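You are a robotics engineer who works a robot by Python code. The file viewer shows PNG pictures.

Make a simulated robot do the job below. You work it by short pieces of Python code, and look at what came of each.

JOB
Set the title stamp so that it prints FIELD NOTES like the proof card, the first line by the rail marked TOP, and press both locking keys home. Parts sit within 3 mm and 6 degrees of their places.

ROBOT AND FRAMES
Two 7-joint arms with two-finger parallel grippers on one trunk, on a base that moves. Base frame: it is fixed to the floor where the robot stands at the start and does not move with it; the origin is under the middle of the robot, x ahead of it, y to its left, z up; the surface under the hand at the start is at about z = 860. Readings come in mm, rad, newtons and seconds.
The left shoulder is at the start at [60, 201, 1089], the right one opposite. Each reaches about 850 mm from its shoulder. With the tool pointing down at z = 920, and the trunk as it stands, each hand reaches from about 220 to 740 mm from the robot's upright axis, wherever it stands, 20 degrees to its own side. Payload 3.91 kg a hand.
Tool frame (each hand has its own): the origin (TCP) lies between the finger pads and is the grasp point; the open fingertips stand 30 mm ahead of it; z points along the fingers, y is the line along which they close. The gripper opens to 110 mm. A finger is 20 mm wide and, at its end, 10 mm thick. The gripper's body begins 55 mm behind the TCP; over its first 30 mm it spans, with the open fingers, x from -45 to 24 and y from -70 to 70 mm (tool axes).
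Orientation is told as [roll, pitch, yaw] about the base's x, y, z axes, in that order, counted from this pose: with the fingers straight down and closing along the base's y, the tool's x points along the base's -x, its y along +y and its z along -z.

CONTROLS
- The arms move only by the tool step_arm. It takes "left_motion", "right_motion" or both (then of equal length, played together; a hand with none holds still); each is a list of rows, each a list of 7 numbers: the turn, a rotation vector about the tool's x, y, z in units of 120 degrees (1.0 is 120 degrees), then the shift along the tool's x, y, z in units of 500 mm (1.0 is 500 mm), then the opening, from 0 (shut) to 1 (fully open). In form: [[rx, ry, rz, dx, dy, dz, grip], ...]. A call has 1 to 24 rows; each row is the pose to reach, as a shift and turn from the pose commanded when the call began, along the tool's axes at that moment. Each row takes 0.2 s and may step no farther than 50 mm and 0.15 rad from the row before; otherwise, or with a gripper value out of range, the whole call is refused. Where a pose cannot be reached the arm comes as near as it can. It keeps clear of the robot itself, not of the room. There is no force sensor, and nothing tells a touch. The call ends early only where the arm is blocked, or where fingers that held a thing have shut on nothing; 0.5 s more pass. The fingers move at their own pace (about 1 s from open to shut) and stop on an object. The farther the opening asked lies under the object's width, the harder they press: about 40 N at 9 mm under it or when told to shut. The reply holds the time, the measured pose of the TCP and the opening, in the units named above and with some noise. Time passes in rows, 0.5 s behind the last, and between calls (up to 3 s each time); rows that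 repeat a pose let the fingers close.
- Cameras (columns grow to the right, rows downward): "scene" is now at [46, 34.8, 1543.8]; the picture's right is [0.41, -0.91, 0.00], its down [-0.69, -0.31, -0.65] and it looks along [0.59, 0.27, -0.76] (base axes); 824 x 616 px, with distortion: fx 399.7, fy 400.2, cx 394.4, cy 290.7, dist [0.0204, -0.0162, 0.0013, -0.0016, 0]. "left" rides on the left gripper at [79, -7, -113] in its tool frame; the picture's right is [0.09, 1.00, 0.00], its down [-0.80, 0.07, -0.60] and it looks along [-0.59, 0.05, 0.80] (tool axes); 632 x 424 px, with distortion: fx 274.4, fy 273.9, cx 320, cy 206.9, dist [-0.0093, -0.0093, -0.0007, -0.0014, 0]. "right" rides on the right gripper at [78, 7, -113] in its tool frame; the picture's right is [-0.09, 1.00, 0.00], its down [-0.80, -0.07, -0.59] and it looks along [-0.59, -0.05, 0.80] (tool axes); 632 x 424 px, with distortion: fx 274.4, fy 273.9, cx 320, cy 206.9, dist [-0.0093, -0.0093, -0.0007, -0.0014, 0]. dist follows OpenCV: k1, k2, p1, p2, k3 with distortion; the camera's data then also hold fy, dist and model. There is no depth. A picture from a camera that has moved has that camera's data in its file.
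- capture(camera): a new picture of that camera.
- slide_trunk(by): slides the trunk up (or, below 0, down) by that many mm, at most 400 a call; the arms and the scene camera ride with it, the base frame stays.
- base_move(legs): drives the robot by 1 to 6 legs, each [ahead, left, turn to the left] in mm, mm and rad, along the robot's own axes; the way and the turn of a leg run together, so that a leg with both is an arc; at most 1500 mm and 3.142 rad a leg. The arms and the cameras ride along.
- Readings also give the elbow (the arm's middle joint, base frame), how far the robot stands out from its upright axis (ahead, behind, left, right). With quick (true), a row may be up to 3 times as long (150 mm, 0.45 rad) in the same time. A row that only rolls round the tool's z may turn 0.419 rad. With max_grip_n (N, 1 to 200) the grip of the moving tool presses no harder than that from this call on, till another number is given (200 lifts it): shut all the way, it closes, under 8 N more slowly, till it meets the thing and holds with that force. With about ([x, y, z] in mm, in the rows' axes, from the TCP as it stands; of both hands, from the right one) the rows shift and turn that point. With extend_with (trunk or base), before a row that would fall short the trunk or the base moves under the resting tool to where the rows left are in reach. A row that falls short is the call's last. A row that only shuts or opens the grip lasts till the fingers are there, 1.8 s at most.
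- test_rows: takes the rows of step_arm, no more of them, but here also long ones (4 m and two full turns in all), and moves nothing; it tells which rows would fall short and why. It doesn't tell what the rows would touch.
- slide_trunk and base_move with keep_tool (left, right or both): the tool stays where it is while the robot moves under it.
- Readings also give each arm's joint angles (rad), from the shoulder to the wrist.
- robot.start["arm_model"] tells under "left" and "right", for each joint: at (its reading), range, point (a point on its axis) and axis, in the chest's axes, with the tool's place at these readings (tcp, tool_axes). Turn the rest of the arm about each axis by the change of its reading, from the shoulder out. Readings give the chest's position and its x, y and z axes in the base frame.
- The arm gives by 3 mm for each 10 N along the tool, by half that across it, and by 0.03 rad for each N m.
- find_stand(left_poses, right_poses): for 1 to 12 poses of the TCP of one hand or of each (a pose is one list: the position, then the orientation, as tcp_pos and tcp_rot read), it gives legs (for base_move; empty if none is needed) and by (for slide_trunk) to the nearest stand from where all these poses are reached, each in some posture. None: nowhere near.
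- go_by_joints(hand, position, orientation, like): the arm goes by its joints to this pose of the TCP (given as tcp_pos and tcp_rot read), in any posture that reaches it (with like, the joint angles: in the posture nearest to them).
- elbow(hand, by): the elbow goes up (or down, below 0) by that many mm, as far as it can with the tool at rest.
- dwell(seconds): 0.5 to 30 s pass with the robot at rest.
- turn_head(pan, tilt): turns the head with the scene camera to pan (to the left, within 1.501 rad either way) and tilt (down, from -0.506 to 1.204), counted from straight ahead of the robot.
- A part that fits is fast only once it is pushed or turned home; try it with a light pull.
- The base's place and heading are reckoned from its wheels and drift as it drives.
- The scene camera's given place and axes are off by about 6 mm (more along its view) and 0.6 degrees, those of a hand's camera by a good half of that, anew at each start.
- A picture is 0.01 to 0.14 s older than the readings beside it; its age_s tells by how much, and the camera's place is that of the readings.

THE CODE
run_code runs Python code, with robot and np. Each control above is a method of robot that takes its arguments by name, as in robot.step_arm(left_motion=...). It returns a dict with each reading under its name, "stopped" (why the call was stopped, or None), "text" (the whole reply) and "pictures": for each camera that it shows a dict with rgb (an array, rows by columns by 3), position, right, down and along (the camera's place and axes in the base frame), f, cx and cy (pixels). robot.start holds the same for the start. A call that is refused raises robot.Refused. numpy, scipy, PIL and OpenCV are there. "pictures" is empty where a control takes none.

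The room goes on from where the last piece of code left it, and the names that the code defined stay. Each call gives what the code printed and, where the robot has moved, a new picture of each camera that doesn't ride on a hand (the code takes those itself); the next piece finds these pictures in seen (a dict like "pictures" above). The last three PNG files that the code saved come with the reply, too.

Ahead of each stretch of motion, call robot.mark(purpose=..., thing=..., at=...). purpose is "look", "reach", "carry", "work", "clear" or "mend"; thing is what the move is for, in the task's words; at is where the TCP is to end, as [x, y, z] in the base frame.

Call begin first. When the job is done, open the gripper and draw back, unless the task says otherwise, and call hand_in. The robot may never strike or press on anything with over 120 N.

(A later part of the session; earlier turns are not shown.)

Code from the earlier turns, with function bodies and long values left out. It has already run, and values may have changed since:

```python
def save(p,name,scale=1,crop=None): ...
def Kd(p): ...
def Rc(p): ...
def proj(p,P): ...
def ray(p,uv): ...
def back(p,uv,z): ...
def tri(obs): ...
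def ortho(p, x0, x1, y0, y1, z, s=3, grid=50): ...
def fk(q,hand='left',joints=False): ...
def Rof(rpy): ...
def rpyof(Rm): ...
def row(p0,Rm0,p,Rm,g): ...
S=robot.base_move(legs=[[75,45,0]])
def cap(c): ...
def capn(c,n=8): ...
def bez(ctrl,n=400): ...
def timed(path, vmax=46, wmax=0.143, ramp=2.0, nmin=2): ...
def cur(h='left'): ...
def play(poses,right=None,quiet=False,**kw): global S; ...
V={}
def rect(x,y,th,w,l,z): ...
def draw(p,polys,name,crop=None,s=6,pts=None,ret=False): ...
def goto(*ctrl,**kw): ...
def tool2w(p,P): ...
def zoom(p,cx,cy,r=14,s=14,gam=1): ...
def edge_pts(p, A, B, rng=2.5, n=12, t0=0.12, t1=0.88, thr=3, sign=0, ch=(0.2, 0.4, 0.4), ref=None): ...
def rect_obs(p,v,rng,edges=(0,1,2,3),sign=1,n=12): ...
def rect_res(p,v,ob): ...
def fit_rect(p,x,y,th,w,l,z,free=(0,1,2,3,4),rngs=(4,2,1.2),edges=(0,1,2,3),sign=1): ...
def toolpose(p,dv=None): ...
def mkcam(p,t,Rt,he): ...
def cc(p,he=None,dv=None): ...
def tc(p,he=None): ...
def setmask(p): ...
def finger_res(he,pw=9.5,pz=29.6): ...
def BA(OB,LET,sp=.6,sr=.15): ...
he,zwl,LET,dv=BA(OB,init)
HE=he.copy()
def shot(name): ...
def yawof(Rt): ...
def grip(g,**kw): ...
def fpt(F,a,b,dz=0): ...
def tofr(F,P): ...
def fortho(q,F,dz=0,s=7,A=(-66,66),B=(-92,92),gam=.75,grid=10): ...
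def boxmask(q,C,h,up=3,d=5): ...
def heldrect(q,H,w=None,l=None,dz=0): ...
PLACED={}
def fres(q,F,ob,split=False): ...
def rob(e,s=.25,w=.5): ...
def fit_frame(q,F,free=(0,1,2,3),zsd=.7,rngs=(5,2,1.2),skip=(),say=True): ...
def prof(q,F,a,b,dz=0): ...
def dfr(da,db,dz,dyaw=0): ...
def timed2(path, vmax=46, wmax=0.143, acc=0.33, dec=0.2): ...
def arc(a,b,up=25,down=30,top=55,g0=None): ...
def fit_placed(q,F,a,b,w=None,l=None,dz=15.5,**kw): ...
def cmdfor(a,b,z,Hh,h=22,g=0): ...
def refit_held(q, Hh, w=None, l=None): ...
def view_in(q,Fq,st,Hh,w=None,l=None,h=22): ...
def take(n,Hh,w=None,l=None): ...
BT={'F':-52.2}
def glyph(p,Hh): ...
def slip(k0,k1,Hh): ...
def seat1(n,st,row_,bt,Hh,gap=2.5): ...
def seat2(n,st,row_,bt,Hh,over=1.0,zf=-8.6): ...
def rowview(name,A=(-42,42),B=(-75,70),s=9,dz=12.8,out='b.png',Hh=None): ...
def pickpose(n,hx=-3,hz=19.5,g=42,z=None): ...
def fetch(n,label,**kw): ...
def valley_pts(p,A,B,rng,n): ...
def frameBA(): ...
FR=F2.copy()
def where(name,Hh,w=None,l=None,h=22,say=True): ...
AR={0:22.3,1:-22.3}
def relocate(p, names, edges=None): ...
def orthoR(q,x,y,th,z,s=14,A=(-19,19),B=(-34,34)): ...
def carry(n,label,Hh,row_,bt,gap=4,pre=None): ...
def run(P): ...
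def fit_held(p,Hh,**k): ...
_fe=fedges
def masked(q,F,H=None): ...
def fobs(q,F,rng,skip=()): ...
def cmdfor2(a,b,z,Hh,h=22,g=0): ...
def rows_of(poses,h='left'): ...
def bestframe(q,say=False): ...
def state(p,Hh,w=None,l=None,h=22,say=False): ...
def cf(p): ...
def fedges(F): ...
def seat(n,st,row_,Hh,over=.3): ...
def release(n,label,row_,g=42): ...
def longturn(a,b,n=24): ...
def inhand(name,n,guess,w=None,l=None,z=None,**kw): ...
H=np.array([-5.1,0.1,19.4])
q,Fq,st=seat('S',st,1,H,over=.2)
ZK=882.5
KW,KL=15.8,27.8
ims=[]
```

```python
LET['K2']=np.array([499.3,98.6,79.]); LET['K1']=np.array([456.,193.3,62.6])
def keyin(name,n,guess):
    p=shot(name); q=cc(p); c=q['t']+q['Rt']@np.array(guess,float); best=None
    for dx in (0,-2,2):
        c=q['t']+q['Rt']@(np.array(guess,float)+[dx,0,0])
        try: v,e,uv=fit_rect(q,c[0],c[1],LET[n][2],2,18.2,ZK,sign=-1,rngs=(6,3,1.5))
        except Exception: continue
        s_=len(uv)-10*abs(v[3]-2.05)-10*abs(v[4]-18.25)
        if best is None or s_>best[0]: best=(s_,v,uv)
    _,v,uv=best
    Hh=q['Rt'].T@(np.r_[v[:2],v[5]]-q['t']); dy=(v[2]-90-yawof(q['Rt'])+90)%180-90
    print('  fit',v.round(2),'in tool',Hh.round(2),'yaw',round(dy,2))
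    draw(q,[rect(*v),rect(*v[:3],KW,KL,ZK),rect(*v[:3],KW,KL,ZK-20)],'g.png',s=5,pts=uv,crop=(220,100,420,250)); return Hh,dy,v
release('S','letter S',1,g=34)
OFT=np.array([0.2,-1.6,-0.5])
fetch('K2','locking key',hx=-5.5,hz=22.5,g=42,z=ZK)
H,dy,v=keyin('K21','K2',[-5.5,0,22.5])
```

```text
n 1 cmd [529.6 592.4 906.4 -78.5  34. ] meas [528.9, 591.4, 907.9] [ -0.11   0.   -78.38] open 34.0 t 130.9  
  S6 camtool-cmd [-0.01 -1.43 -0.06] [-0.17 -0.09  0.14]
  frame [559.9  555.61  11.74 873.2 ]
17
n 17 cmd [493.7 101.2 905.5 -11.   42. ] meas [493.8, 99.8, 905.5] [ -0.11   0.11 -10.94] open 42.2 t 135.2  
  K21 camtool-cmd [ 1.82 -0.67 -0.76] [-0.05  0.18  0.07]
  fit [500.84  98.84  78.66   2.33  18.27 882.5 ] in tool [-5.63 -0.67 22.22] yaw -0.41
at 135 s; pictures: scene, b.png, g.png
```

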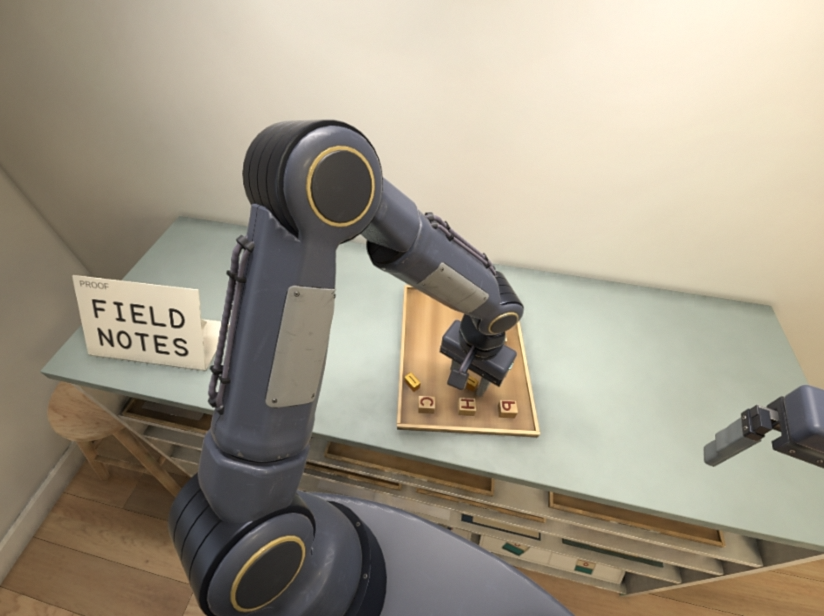

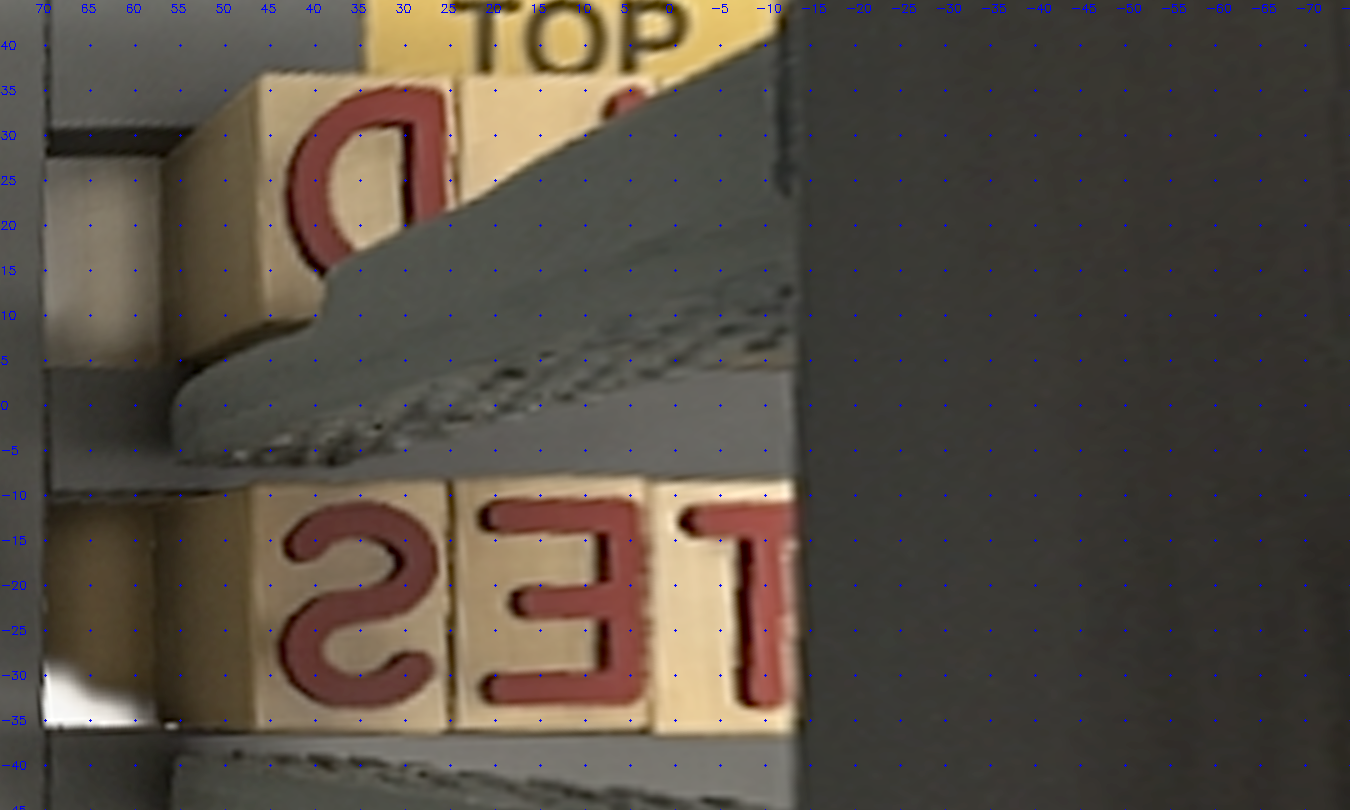

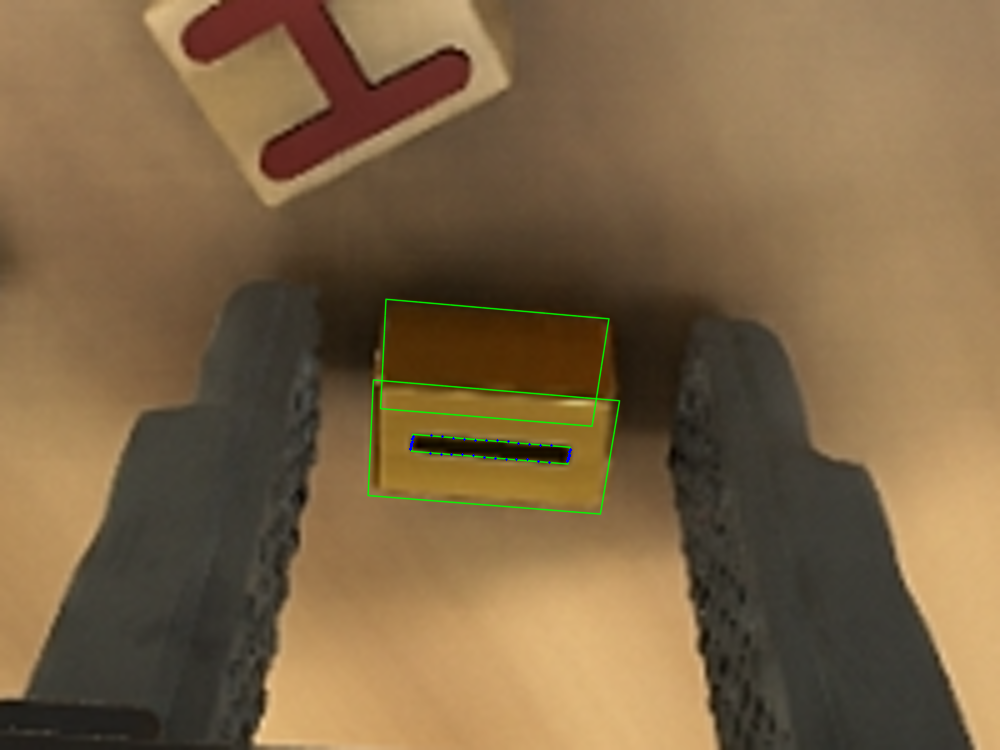

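```python
def keyheld(p,Hh):
    # slot centre in the tool frame, at the given height
    q=mkcam(p,np.zeros(3),Rof([0,0,0]),HE); q['mask']=np.zeros_like(p['mask']); best=None
    for dx in (0,-1.5,1.5,-3,3):
        try: v,e,uv=fit_rect(q,-Hh[0]+dx,Hh[1],90,2,18.2,-Hh[2],sign=-1,rngs=(4,2,1.5))
        except Exception: continue
        s_=len(uv)-10*abs(v[3]-2.1)-10*abs(v[4]-18.25)
        if best is None or s_>best[0]: best=(s_,v)
    v=best[1]; print('  slot in tool',round(-v[0],2),round(v[1],2),'ang',round(v[2]-90,2),'size',v[3:5].round(2)); return np.array([-v[0],v[1],Hh[2]])
def kwhere(name,Hh):
    q,Fq,st=where(name,Hh,KW,KL,20); keyheld(V[name],Hh); view_in(q,Fq,st,Hh,KW,KL,20); return q,Fq,st
grip(0,max_grip_n=40); p=shot('K22'); assert 23.5<S['left_opening']<29.5
H=keyheld(p,H); BT.update(K2=55.0,K1=55.4)
tg=cmdfor(AR[0],BT['K2']+2.5,5,H,h=20)
robot.mark(purpose="carry",thing="locking key",at=cmdfor(AR[0],BT['K2'],-8,H,h=20)[:3].round(1).tolist())
run(timed2(arc(cur(),tg),dec=.15)); q,Fq,st=kwhere('K23',H)
```

```text
n 1 cmd [493.7 101.2 905.5 -11.    0. ] meas [493.3, 99.8, 905.8] [  0.     0.23 -10.94] open 26.8 t 136.2  
  K22 camtool-cmd [ 1.36 -0.57 -0.41] [-0.    0.22  0.07]
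  slot in tool -5.94 0.13 ang -0.23 size [ 2.29 18.01]
n 18 cmd [569.4 624.1 919.9 -78.5   0. ] meas [566.7, 624.3, 919.7] [ -0.11  -0.17 -78.09] open 26.8 t 140.9  
  K23 camtool-cmd [-1.76 -1.29 -0.34] [-0.02 -0.17  0.39]
  frame [558.37 560.75  11.74 873.58] {'oT': (8, 0.04), 'oB': (33, 0.01), 'x0': (7, 0.1), 'x1': (7, -0.2)}
  bottom centre a,b,z,yaw [21.91 52.62  3.77  0.15]
  slot in tool -5.97 0.12 ang -0.42 size [ 2.25 17.99]
at 141 s; pictures: scene, a.png
```

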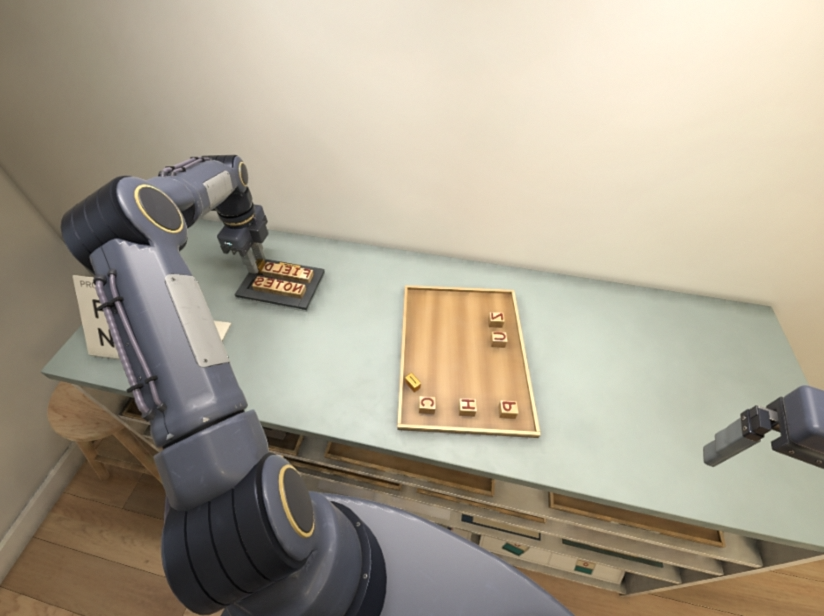

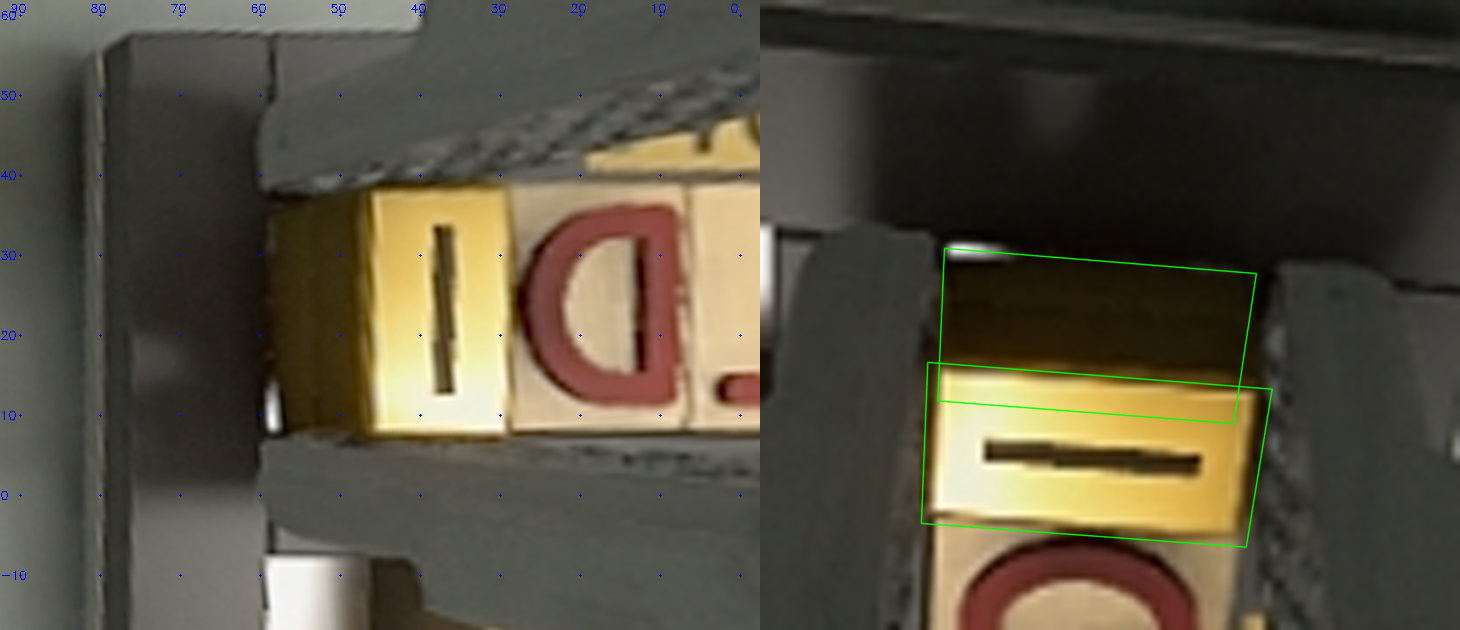

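```python
XS=[]
q,Fq,st=state(V['K23'],H,KW,KL,20,say=True); print(st)
save(fortho(q,Fq,s=9,A=(-62,62),B=(-10,100)),'a.png')
```

```text
frame [559.43 555.39  11.72 873.48] {'oT': (6, 0.05), 'oB': (31, 0.03), 'sL2': (7, 0.0)}
[21.93  58.098  3.866  0.179]
at 141 s; pictures: a.png
```

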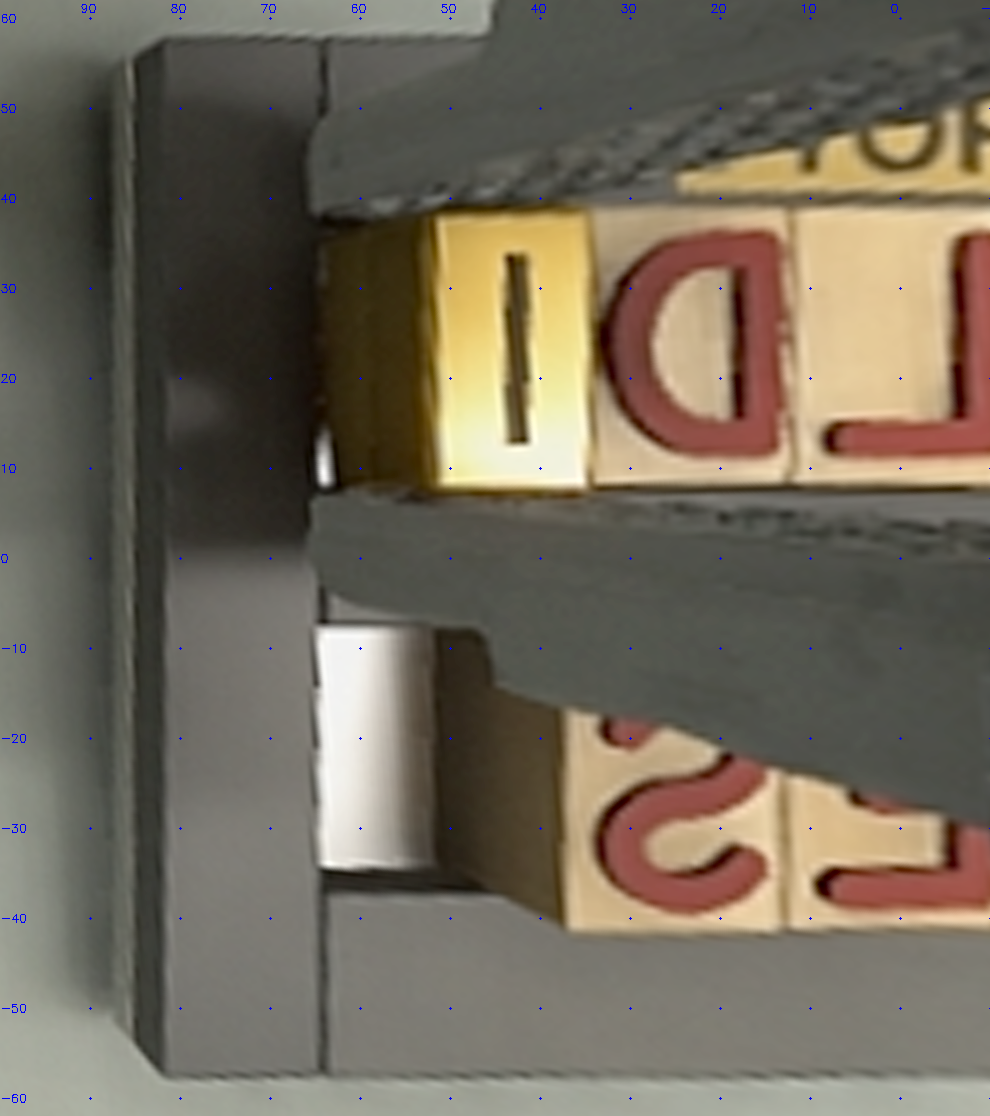

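```python
c=cur(); da=.15; db=54.9-st[1]; dz=1.2-st[2]
play(np.array([c+dfr(da*a_,db*a_,dz*b_) for a_,b_ in ((.5,.15),(1,.5),(1,1))]))
q,Fq,st=kwhere('K24',H)
```

```text
n 3 cmd [570.2 621.  917.2 -78.5   0. ] meas [568.6, 619.7, 918.0] [ -0.11  -0.17 -78.09] open 26.8 t 141.7  
  K24 camtool-cmd [ 0.23 -1.98  0.49] [-0.1  -0.15  0.43]
  frame [560.42 555.2   11.72 873.19] {'oT': (7, 0.02), 'oB': (32, -0.02), 'sL2': (7, 0.0)}
  bottom centre a,b,z,yaw [22.9  54.22  2.33  0.21]
  slot in tool -5.98 0.12 ang -0.44 size [ 2.27 17.99]
at 142 s; pictures: scene, a.png
```

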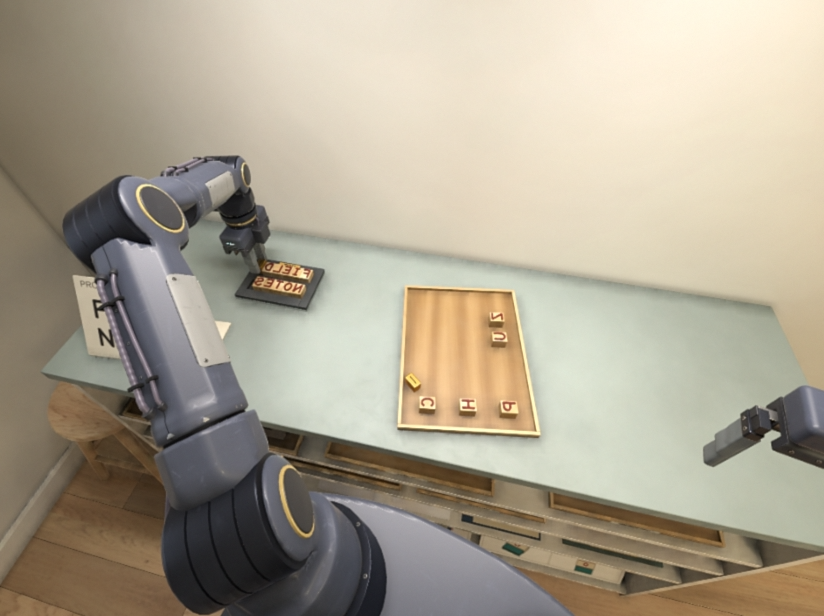

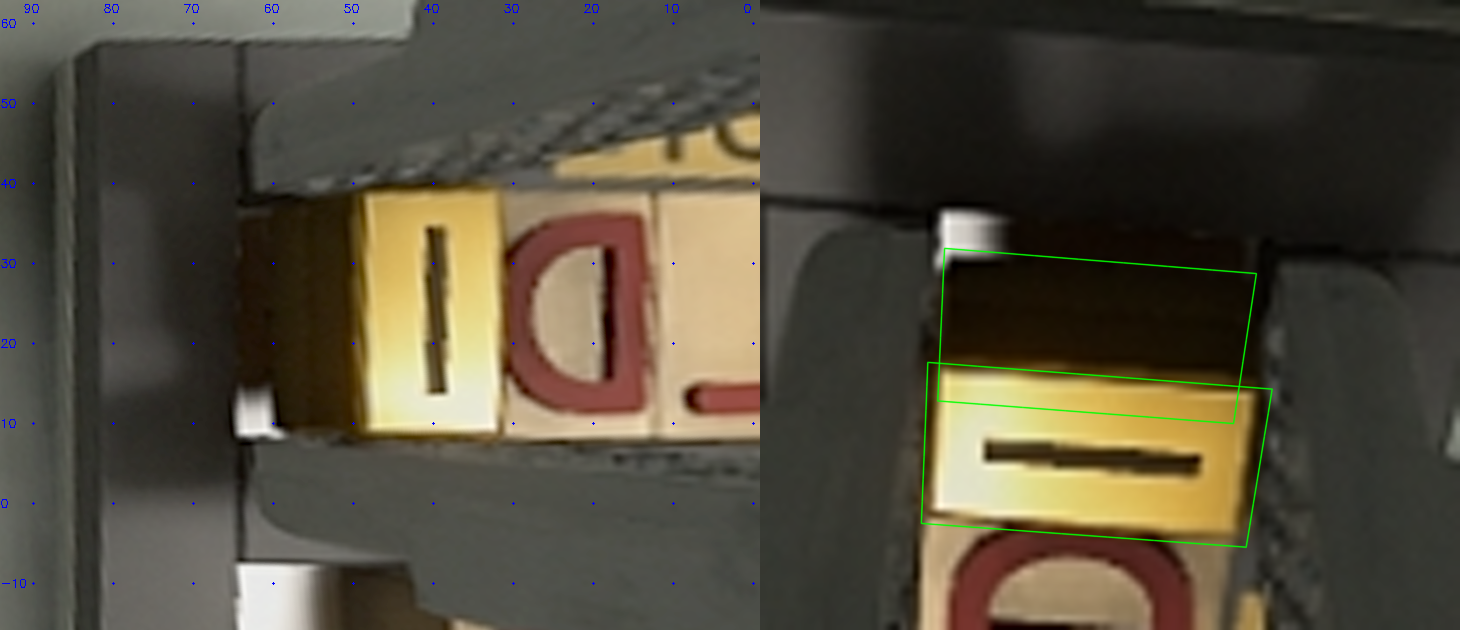

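```python
c=cur(); da=22.3-st[0]; db=55.1-st[1]; dz=-4-st[2]
play(np.array([c+dfr(da*a_,db*a_,dz*b_) for a_,b_ in ((1,.12),(1,.35),(1,.65),(1,1))]))
q,Fq,st=kwhere('K25',H)
```

```text
n 4 cmd [569.4 621.7 910.9 -78.5   0. ] meas [568.0, 621.8, 913.2] [ -0.11  -0.06 -78.09] open 26.8 t 142.8  
  K25 camtool-cmd [-0.61 -2.81  1.27] [-0.14 -0.12  0.32]
  frame [559.26 553.96  11.56 872.22] {'oT': (6, -0.08), 'oB': (30, 0.0), 'sL2': (7, 0.0)}
  bottom centre a,b,z,yaw [22.5  55.52 -2.26  0.26]
  slot in tool -5.98 0.12 ang -0.44 size [ 2.27 17.99]
at 143 s; pictures: scene, a.png
```

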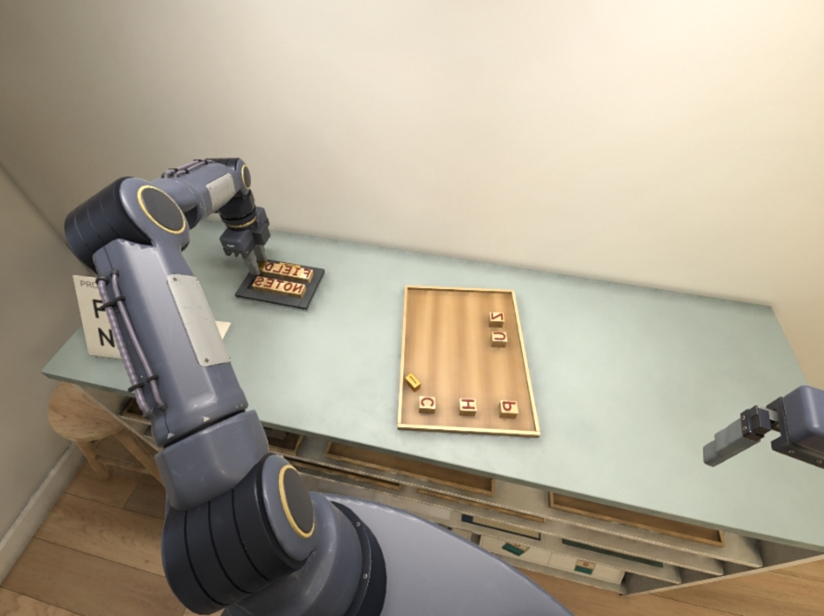

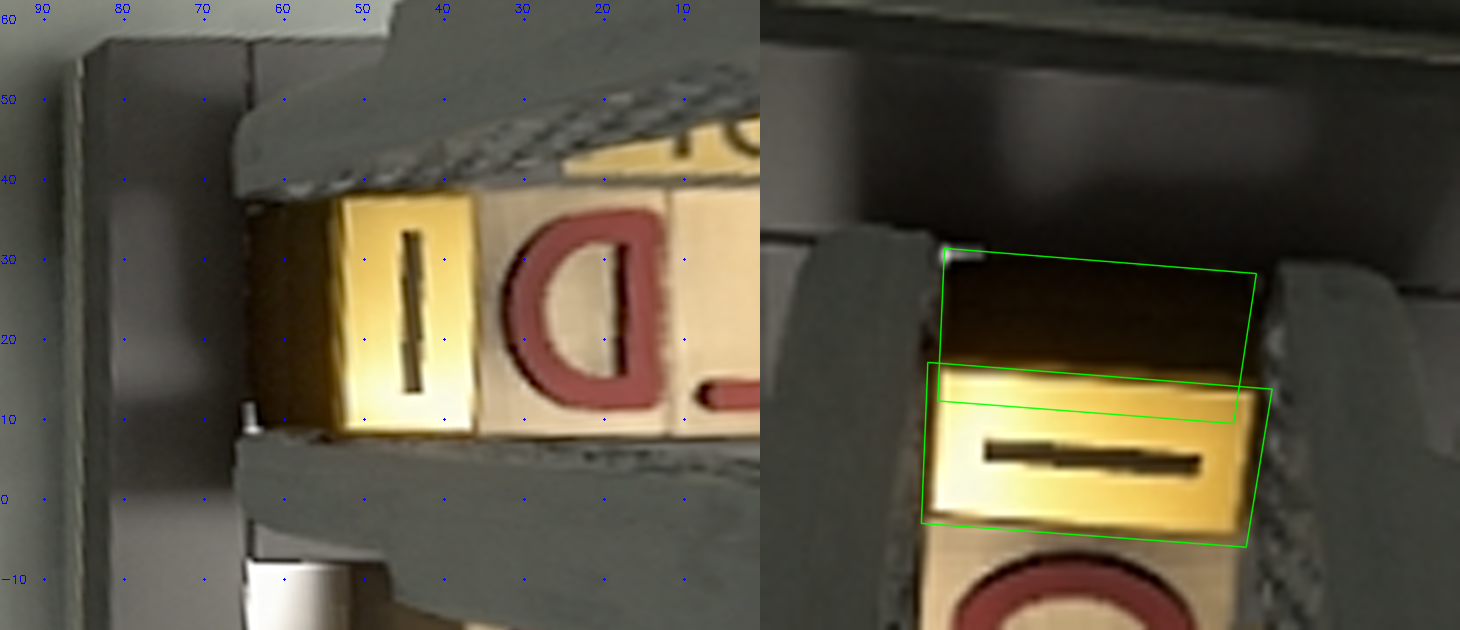

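```python
def fedges(F):
    E=_fe(F); g=(.3,.4,.3)
    for i,b in enumerate(XS): E['x%d'%i]=(fpt(F,10,b,14),fpt(F,35,b,14),None,None,None)
    for i,(b0,b1) in enumerate(((82,72),(74,64),(63,53),(55,45))):
        E['t%d'%i]=(fpt(F,F[8]/2,b0),fpt(F,F[8]/2,b1),fpt(F,0,b0),-1,g)
    return E
def kstate(p,Hh):
    q=masked(cf(p),FR,Hh); F=fit_frame(q,FR,say=False,skip=('oL',),zsd=1.5); C=heldrect(q,Hh,KW,KL,dz=20)
    return q,F,np.r_[tofr(F,C).mean(0),C[:,2].mean()-F[3],(yawof(q['Rt'])+90-F[2]+90)%180-90]
def kwhere(name,Hh):
    q,Fq,st=kstate(shot(name),Hh); print('  bottom centre a,b,z,yaw',st.round(2),'frame',Fq[:4].round(2),'cmd z - z',round(cur()[2]-st[2],2))
    try: keyheld(V[name],Hh)
    except Exception as e: print('no slot')
    view_in(q,Fq,st,Hh,KW,KL,20); return q,Fq,st
for k in ('K23','K24','K25'): s_=kstate(V[k],H)[2]; print(k,s_,V[k]['cmd'][2]-s_[2])
c=cur(); dz=-8.2-s_[2]
robot.mark(purpose="work",thing="locking key",at=(c[:3]+[0,0,dz]).round(1).tolist())
play(np.array([c+dfr(0,0,dz*b_) for b_ in (.3,.7,1)]))
q,Fq,st=kwhere('K26',H)
```

```text
K23 [21.895 58.044  3.773  0.173] 916.1004887075602
K24 [22.882 54.19   2.273  0.195] 914.934315857485
K25 [22.549 55.617 -2.12   0.278] 912.9980545424212
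n 3 cmd [569.4 621.7 904.8 -78.5   0. ] meas [568.1, 621.1, 909.1] [ -0.11  -0.17 -78.09] open 26.8 t 143.8  
  K26 camtool-cmd [ 0.83 -0.65  2.99] [-0.02 -0.07  0.36]
  bottom centre a,b,z,yaw [22.52 55.18 -7.17  0.07] frame [560.93 556.48  11.79 872.77] cmd z - z 911.97
  slot in tool -5.98 0.13 ang -0.42 size [ 2.26 17.98]
at 144 s; pictures: scene, a.png
```

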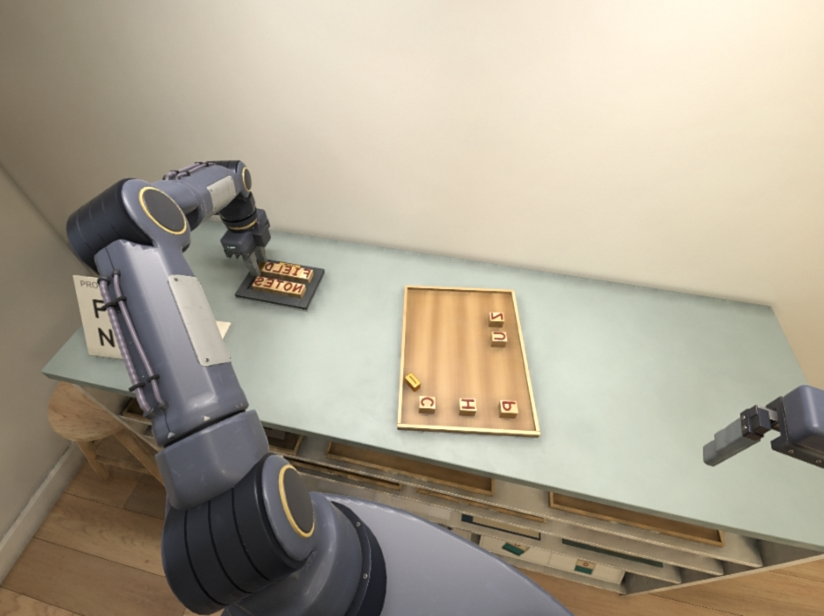

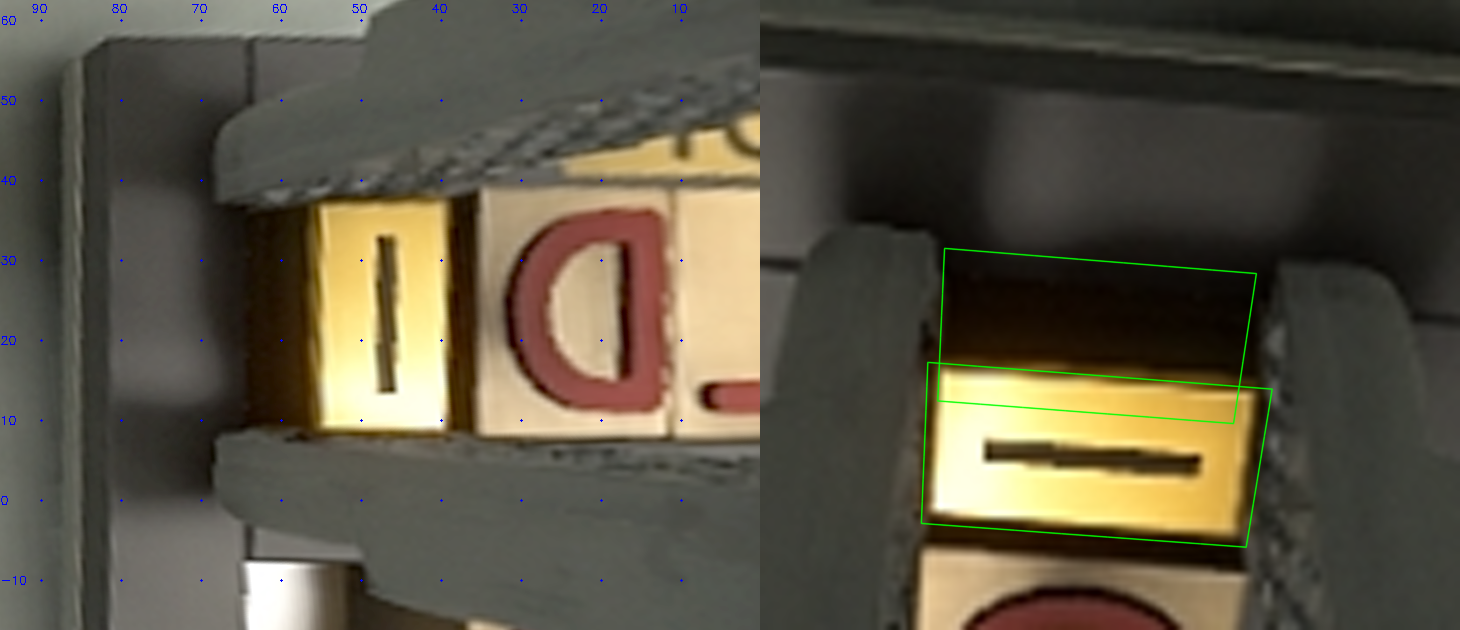

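```python
c=cur()
play(np.array([c+dfr(0,0,-4*b_) for b_ in (.4,.8,1)]))
q,Fq,st=kwhere('K27',H)
```

```text
n 3 cmd [569.4 621.7 900.8 -78.5   0. ] meas [569.1, 621.6, 907.5] [ -0.11  -0.17 -78.09] open 26.8 t 144.6  
  K27 camtool-cmd [-0.37 -1.82  6.51] [-0.05 -0.16  0.37]
  bottom centre a,b,z,yaw [22.55 55.36 -8.28  0.18] frame [559.64 555.07  11.69 873.41] cmd z - z 909.08
  slot in tool -5.98 0.12 ang -0.44 size [ 2.27 17.99]
at 145 s; pictures: scene, a.png
```

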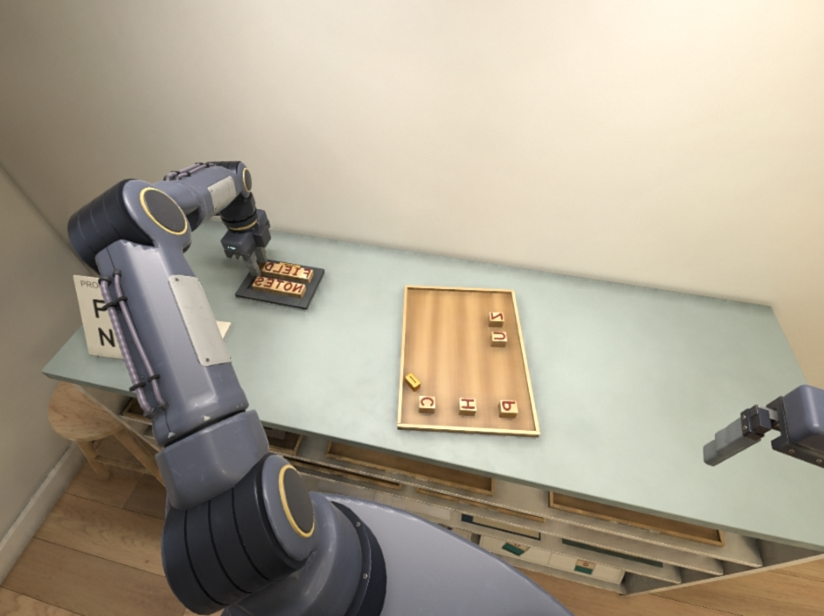

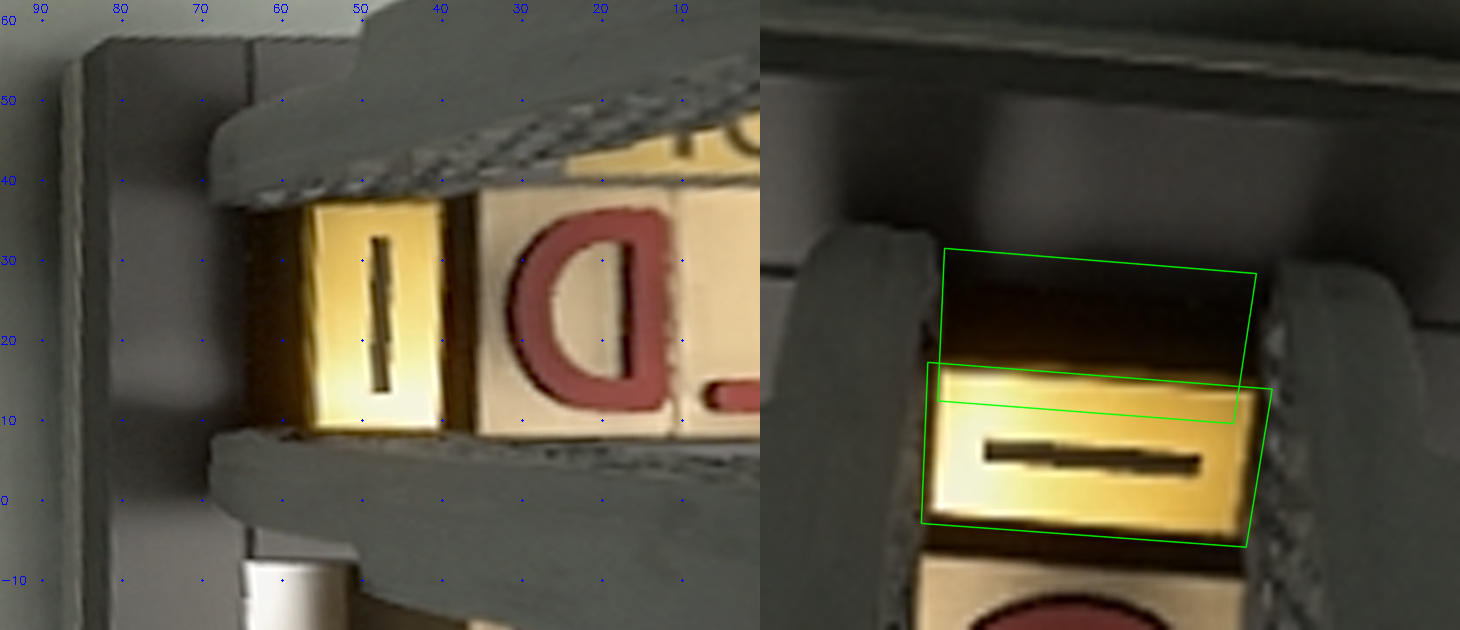

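```python
c=cur()
robot.mark(purpose="work",thing="locking key",at=[569.4,621.7,907])
play(np.array([c+dfr(0,0,(909.0-c[2])*b_) for b_ in (.4,.8,1,1)]))
q,Fq,st=kwhere('K28',H)
```

```text
n 4 cmd [569.4 621.7 909.  -78.5   0. ] meas [569.1, 621.7, 907.6] [ -0.17  -0.17 -78.09] open 26.8 t 145.5  
  K28 camtool-cmd [-0.29 -1.74 -1.59] [-0.17 -0.24  0.36]
  bottom centre a,b,z,yaw [22.53 55.39 -8.24  0.16] frame [559.66 555.05  11.69 873.47] cmd z - z 917.24
  slot in tool -5.98 0.12 ang -0.44 size [ 2.27 17.99]
at 146 s; pictures: scene, a.png
```

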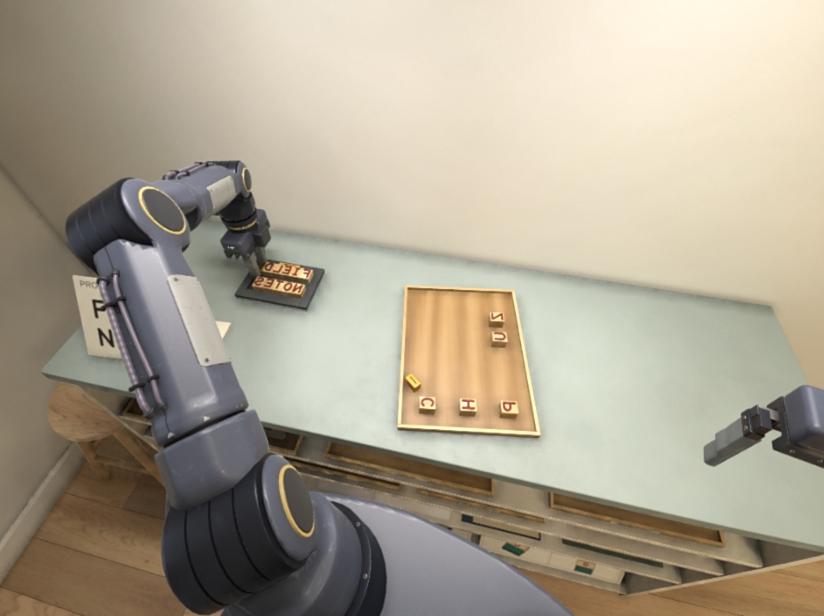

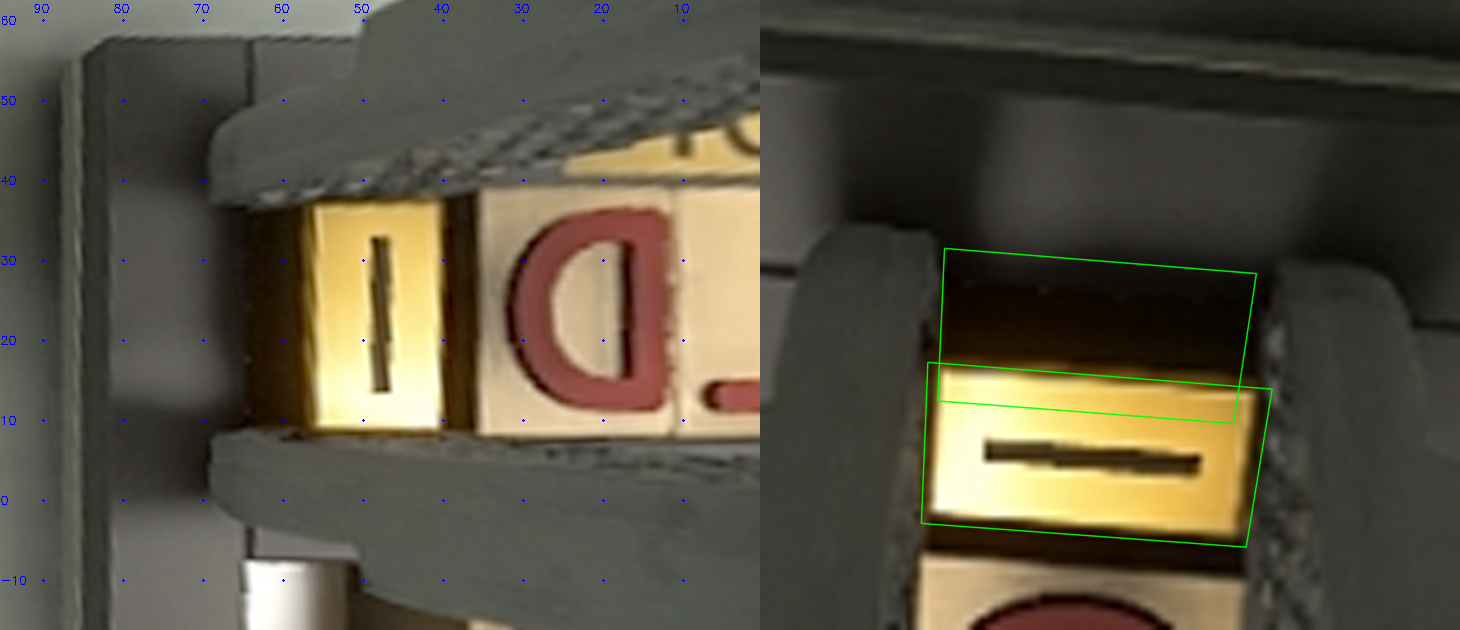

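```python
c=cur()
play(np.array([c+dfr(0,0,1.5*b_) for b_ in (.6,1)]))
q,Fq,st=kwhere('K29',H)
```

```text
n 2 cmd [569.4 621.7 910.5 -78.5   0. ] meas [569.1, 621.6, 907.8] [ -0.17  -0.17 -78.09] open 26.8 t 146.0  
  K29 camtool-cmd [-0.36 -1.76 -2.91] [-0.16 -0.15  0.38]
  bottom centre a,b,z,yaw [22.53 55.35 -8.06  0.17] frame [559.61 555.12  11.72 873.47] cmd z - z 918.56
  slot in tool -5.98 0.13 ang -0.49 size [ 2.24 17.98]
at 146 s; pictures: scene, a.png
```

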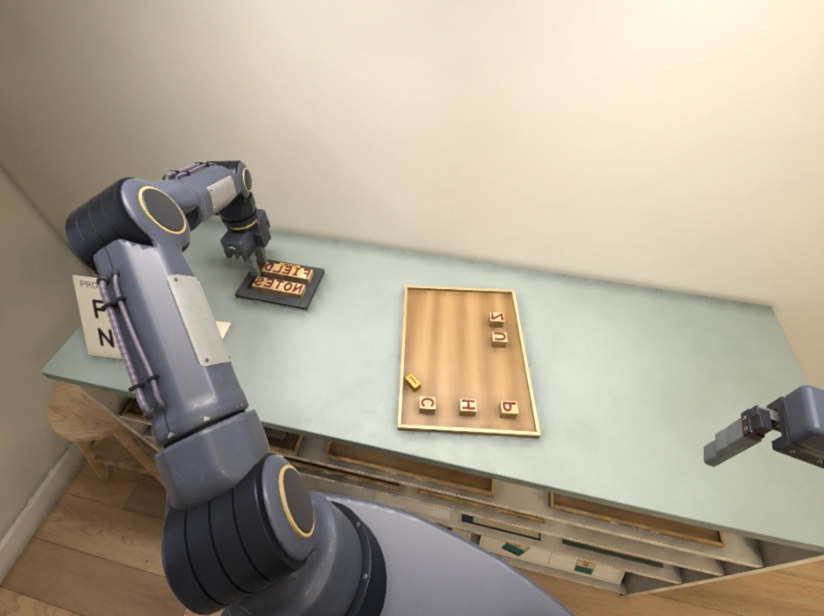

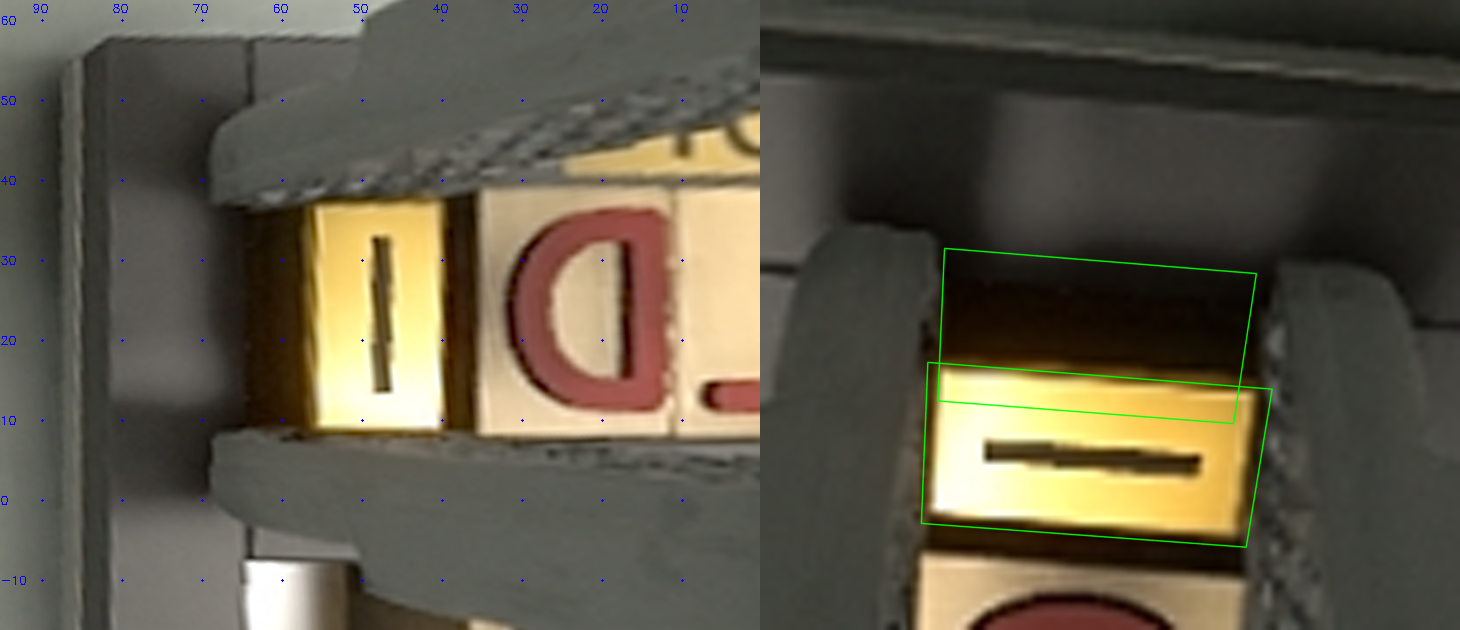

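```python
c=cur()
def zrow(z,g=0): r=c.copy(); r[2]=z; r[4]=g; return r
play(np.array([zrow(906),zrow(902),zrow(900.5)]))
q,Fq,st=kwhere('K2a',H)
robot.mark(purpose="clear",thing="locking key",at=[569.4,621.7,931])
play(np.array([zrow(904),zrow(906.3),zrow(906.3,37)]))
p=shot('K2b'); q=cf(p); Fq=kstate(p,H)[1]; keyheld(p,H); print(kstate(p,H)[2]); PLACED['K2']=(AR[0],52)
save(fortho(q,Fq,dz=12,s=12,A=(-45,50),B=(0,90),grid=5),'b.png')
tg=pickpose('K1',hx=-5.5,hz=22.7,g=37,z=ZK); hv=tg+[0,0,20,0,0]
robot.mark(purpose="reach",thing="locking key",at=tg[:3].round(1).tolist())
run(timed2(arc(cur(),hv,down=14)))
HK2=H.copy()
H,dy,v=keyin('K10','K1',[-5.5,0,42.7])
```

```text
n 3 cmd [569.4 621.7 900.5 -78.5   0. ] meas [569.0, 621.6, 907.5] [  0.    -0.17 -78.09] open 26.8 t 146.8  
  K2a camtool-cmd [-0.45 -1.77  6.86] [-0.01 -0.19  0.39]
  bottom centre a,b,z,yaw [22.56 55.45 -8.25  0.21] frame [559.57 555.02  11.67 873.43] cmd z - z 908.75
  slot in tool -5.98 0.12 ang -0.44 size [ 2.27 17.99]
n 3 cmd [569.4 621.7 906.3 -78.5  37. ] meas [568.8, 622.0, 907.9] [ -0.11  -0.11 -78.55] open 36.9 t 147.9  
  K2b camtool-cmd [-0.4  -1.01  0.55] [-0.15 -0.12 -0.18]
  slot in tool -6.07 0.29 ang -0.54 size [ 2.25 17.88]
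[22.321 55.844 -7.89  -0.307]
n 15 cmd [450.9 197.4 925.7 -27.4  37. ] meas [449.4, 196.6, 926.4] [  0.11  -0.11 -27.5 ] open 36.9 t 151.8  
  K10 camtool-cmd [ 0.33 -0.51 -0.63] [ 0.05 -0.04 -0.06]
  fit [456.28 193.54  62.94   2.24  18.17 882.5 ] in tool [-5.99 -0.72 42.57] yaw 0.4
at 152 s; pictures: scene, a.png, b.png, g.png
```

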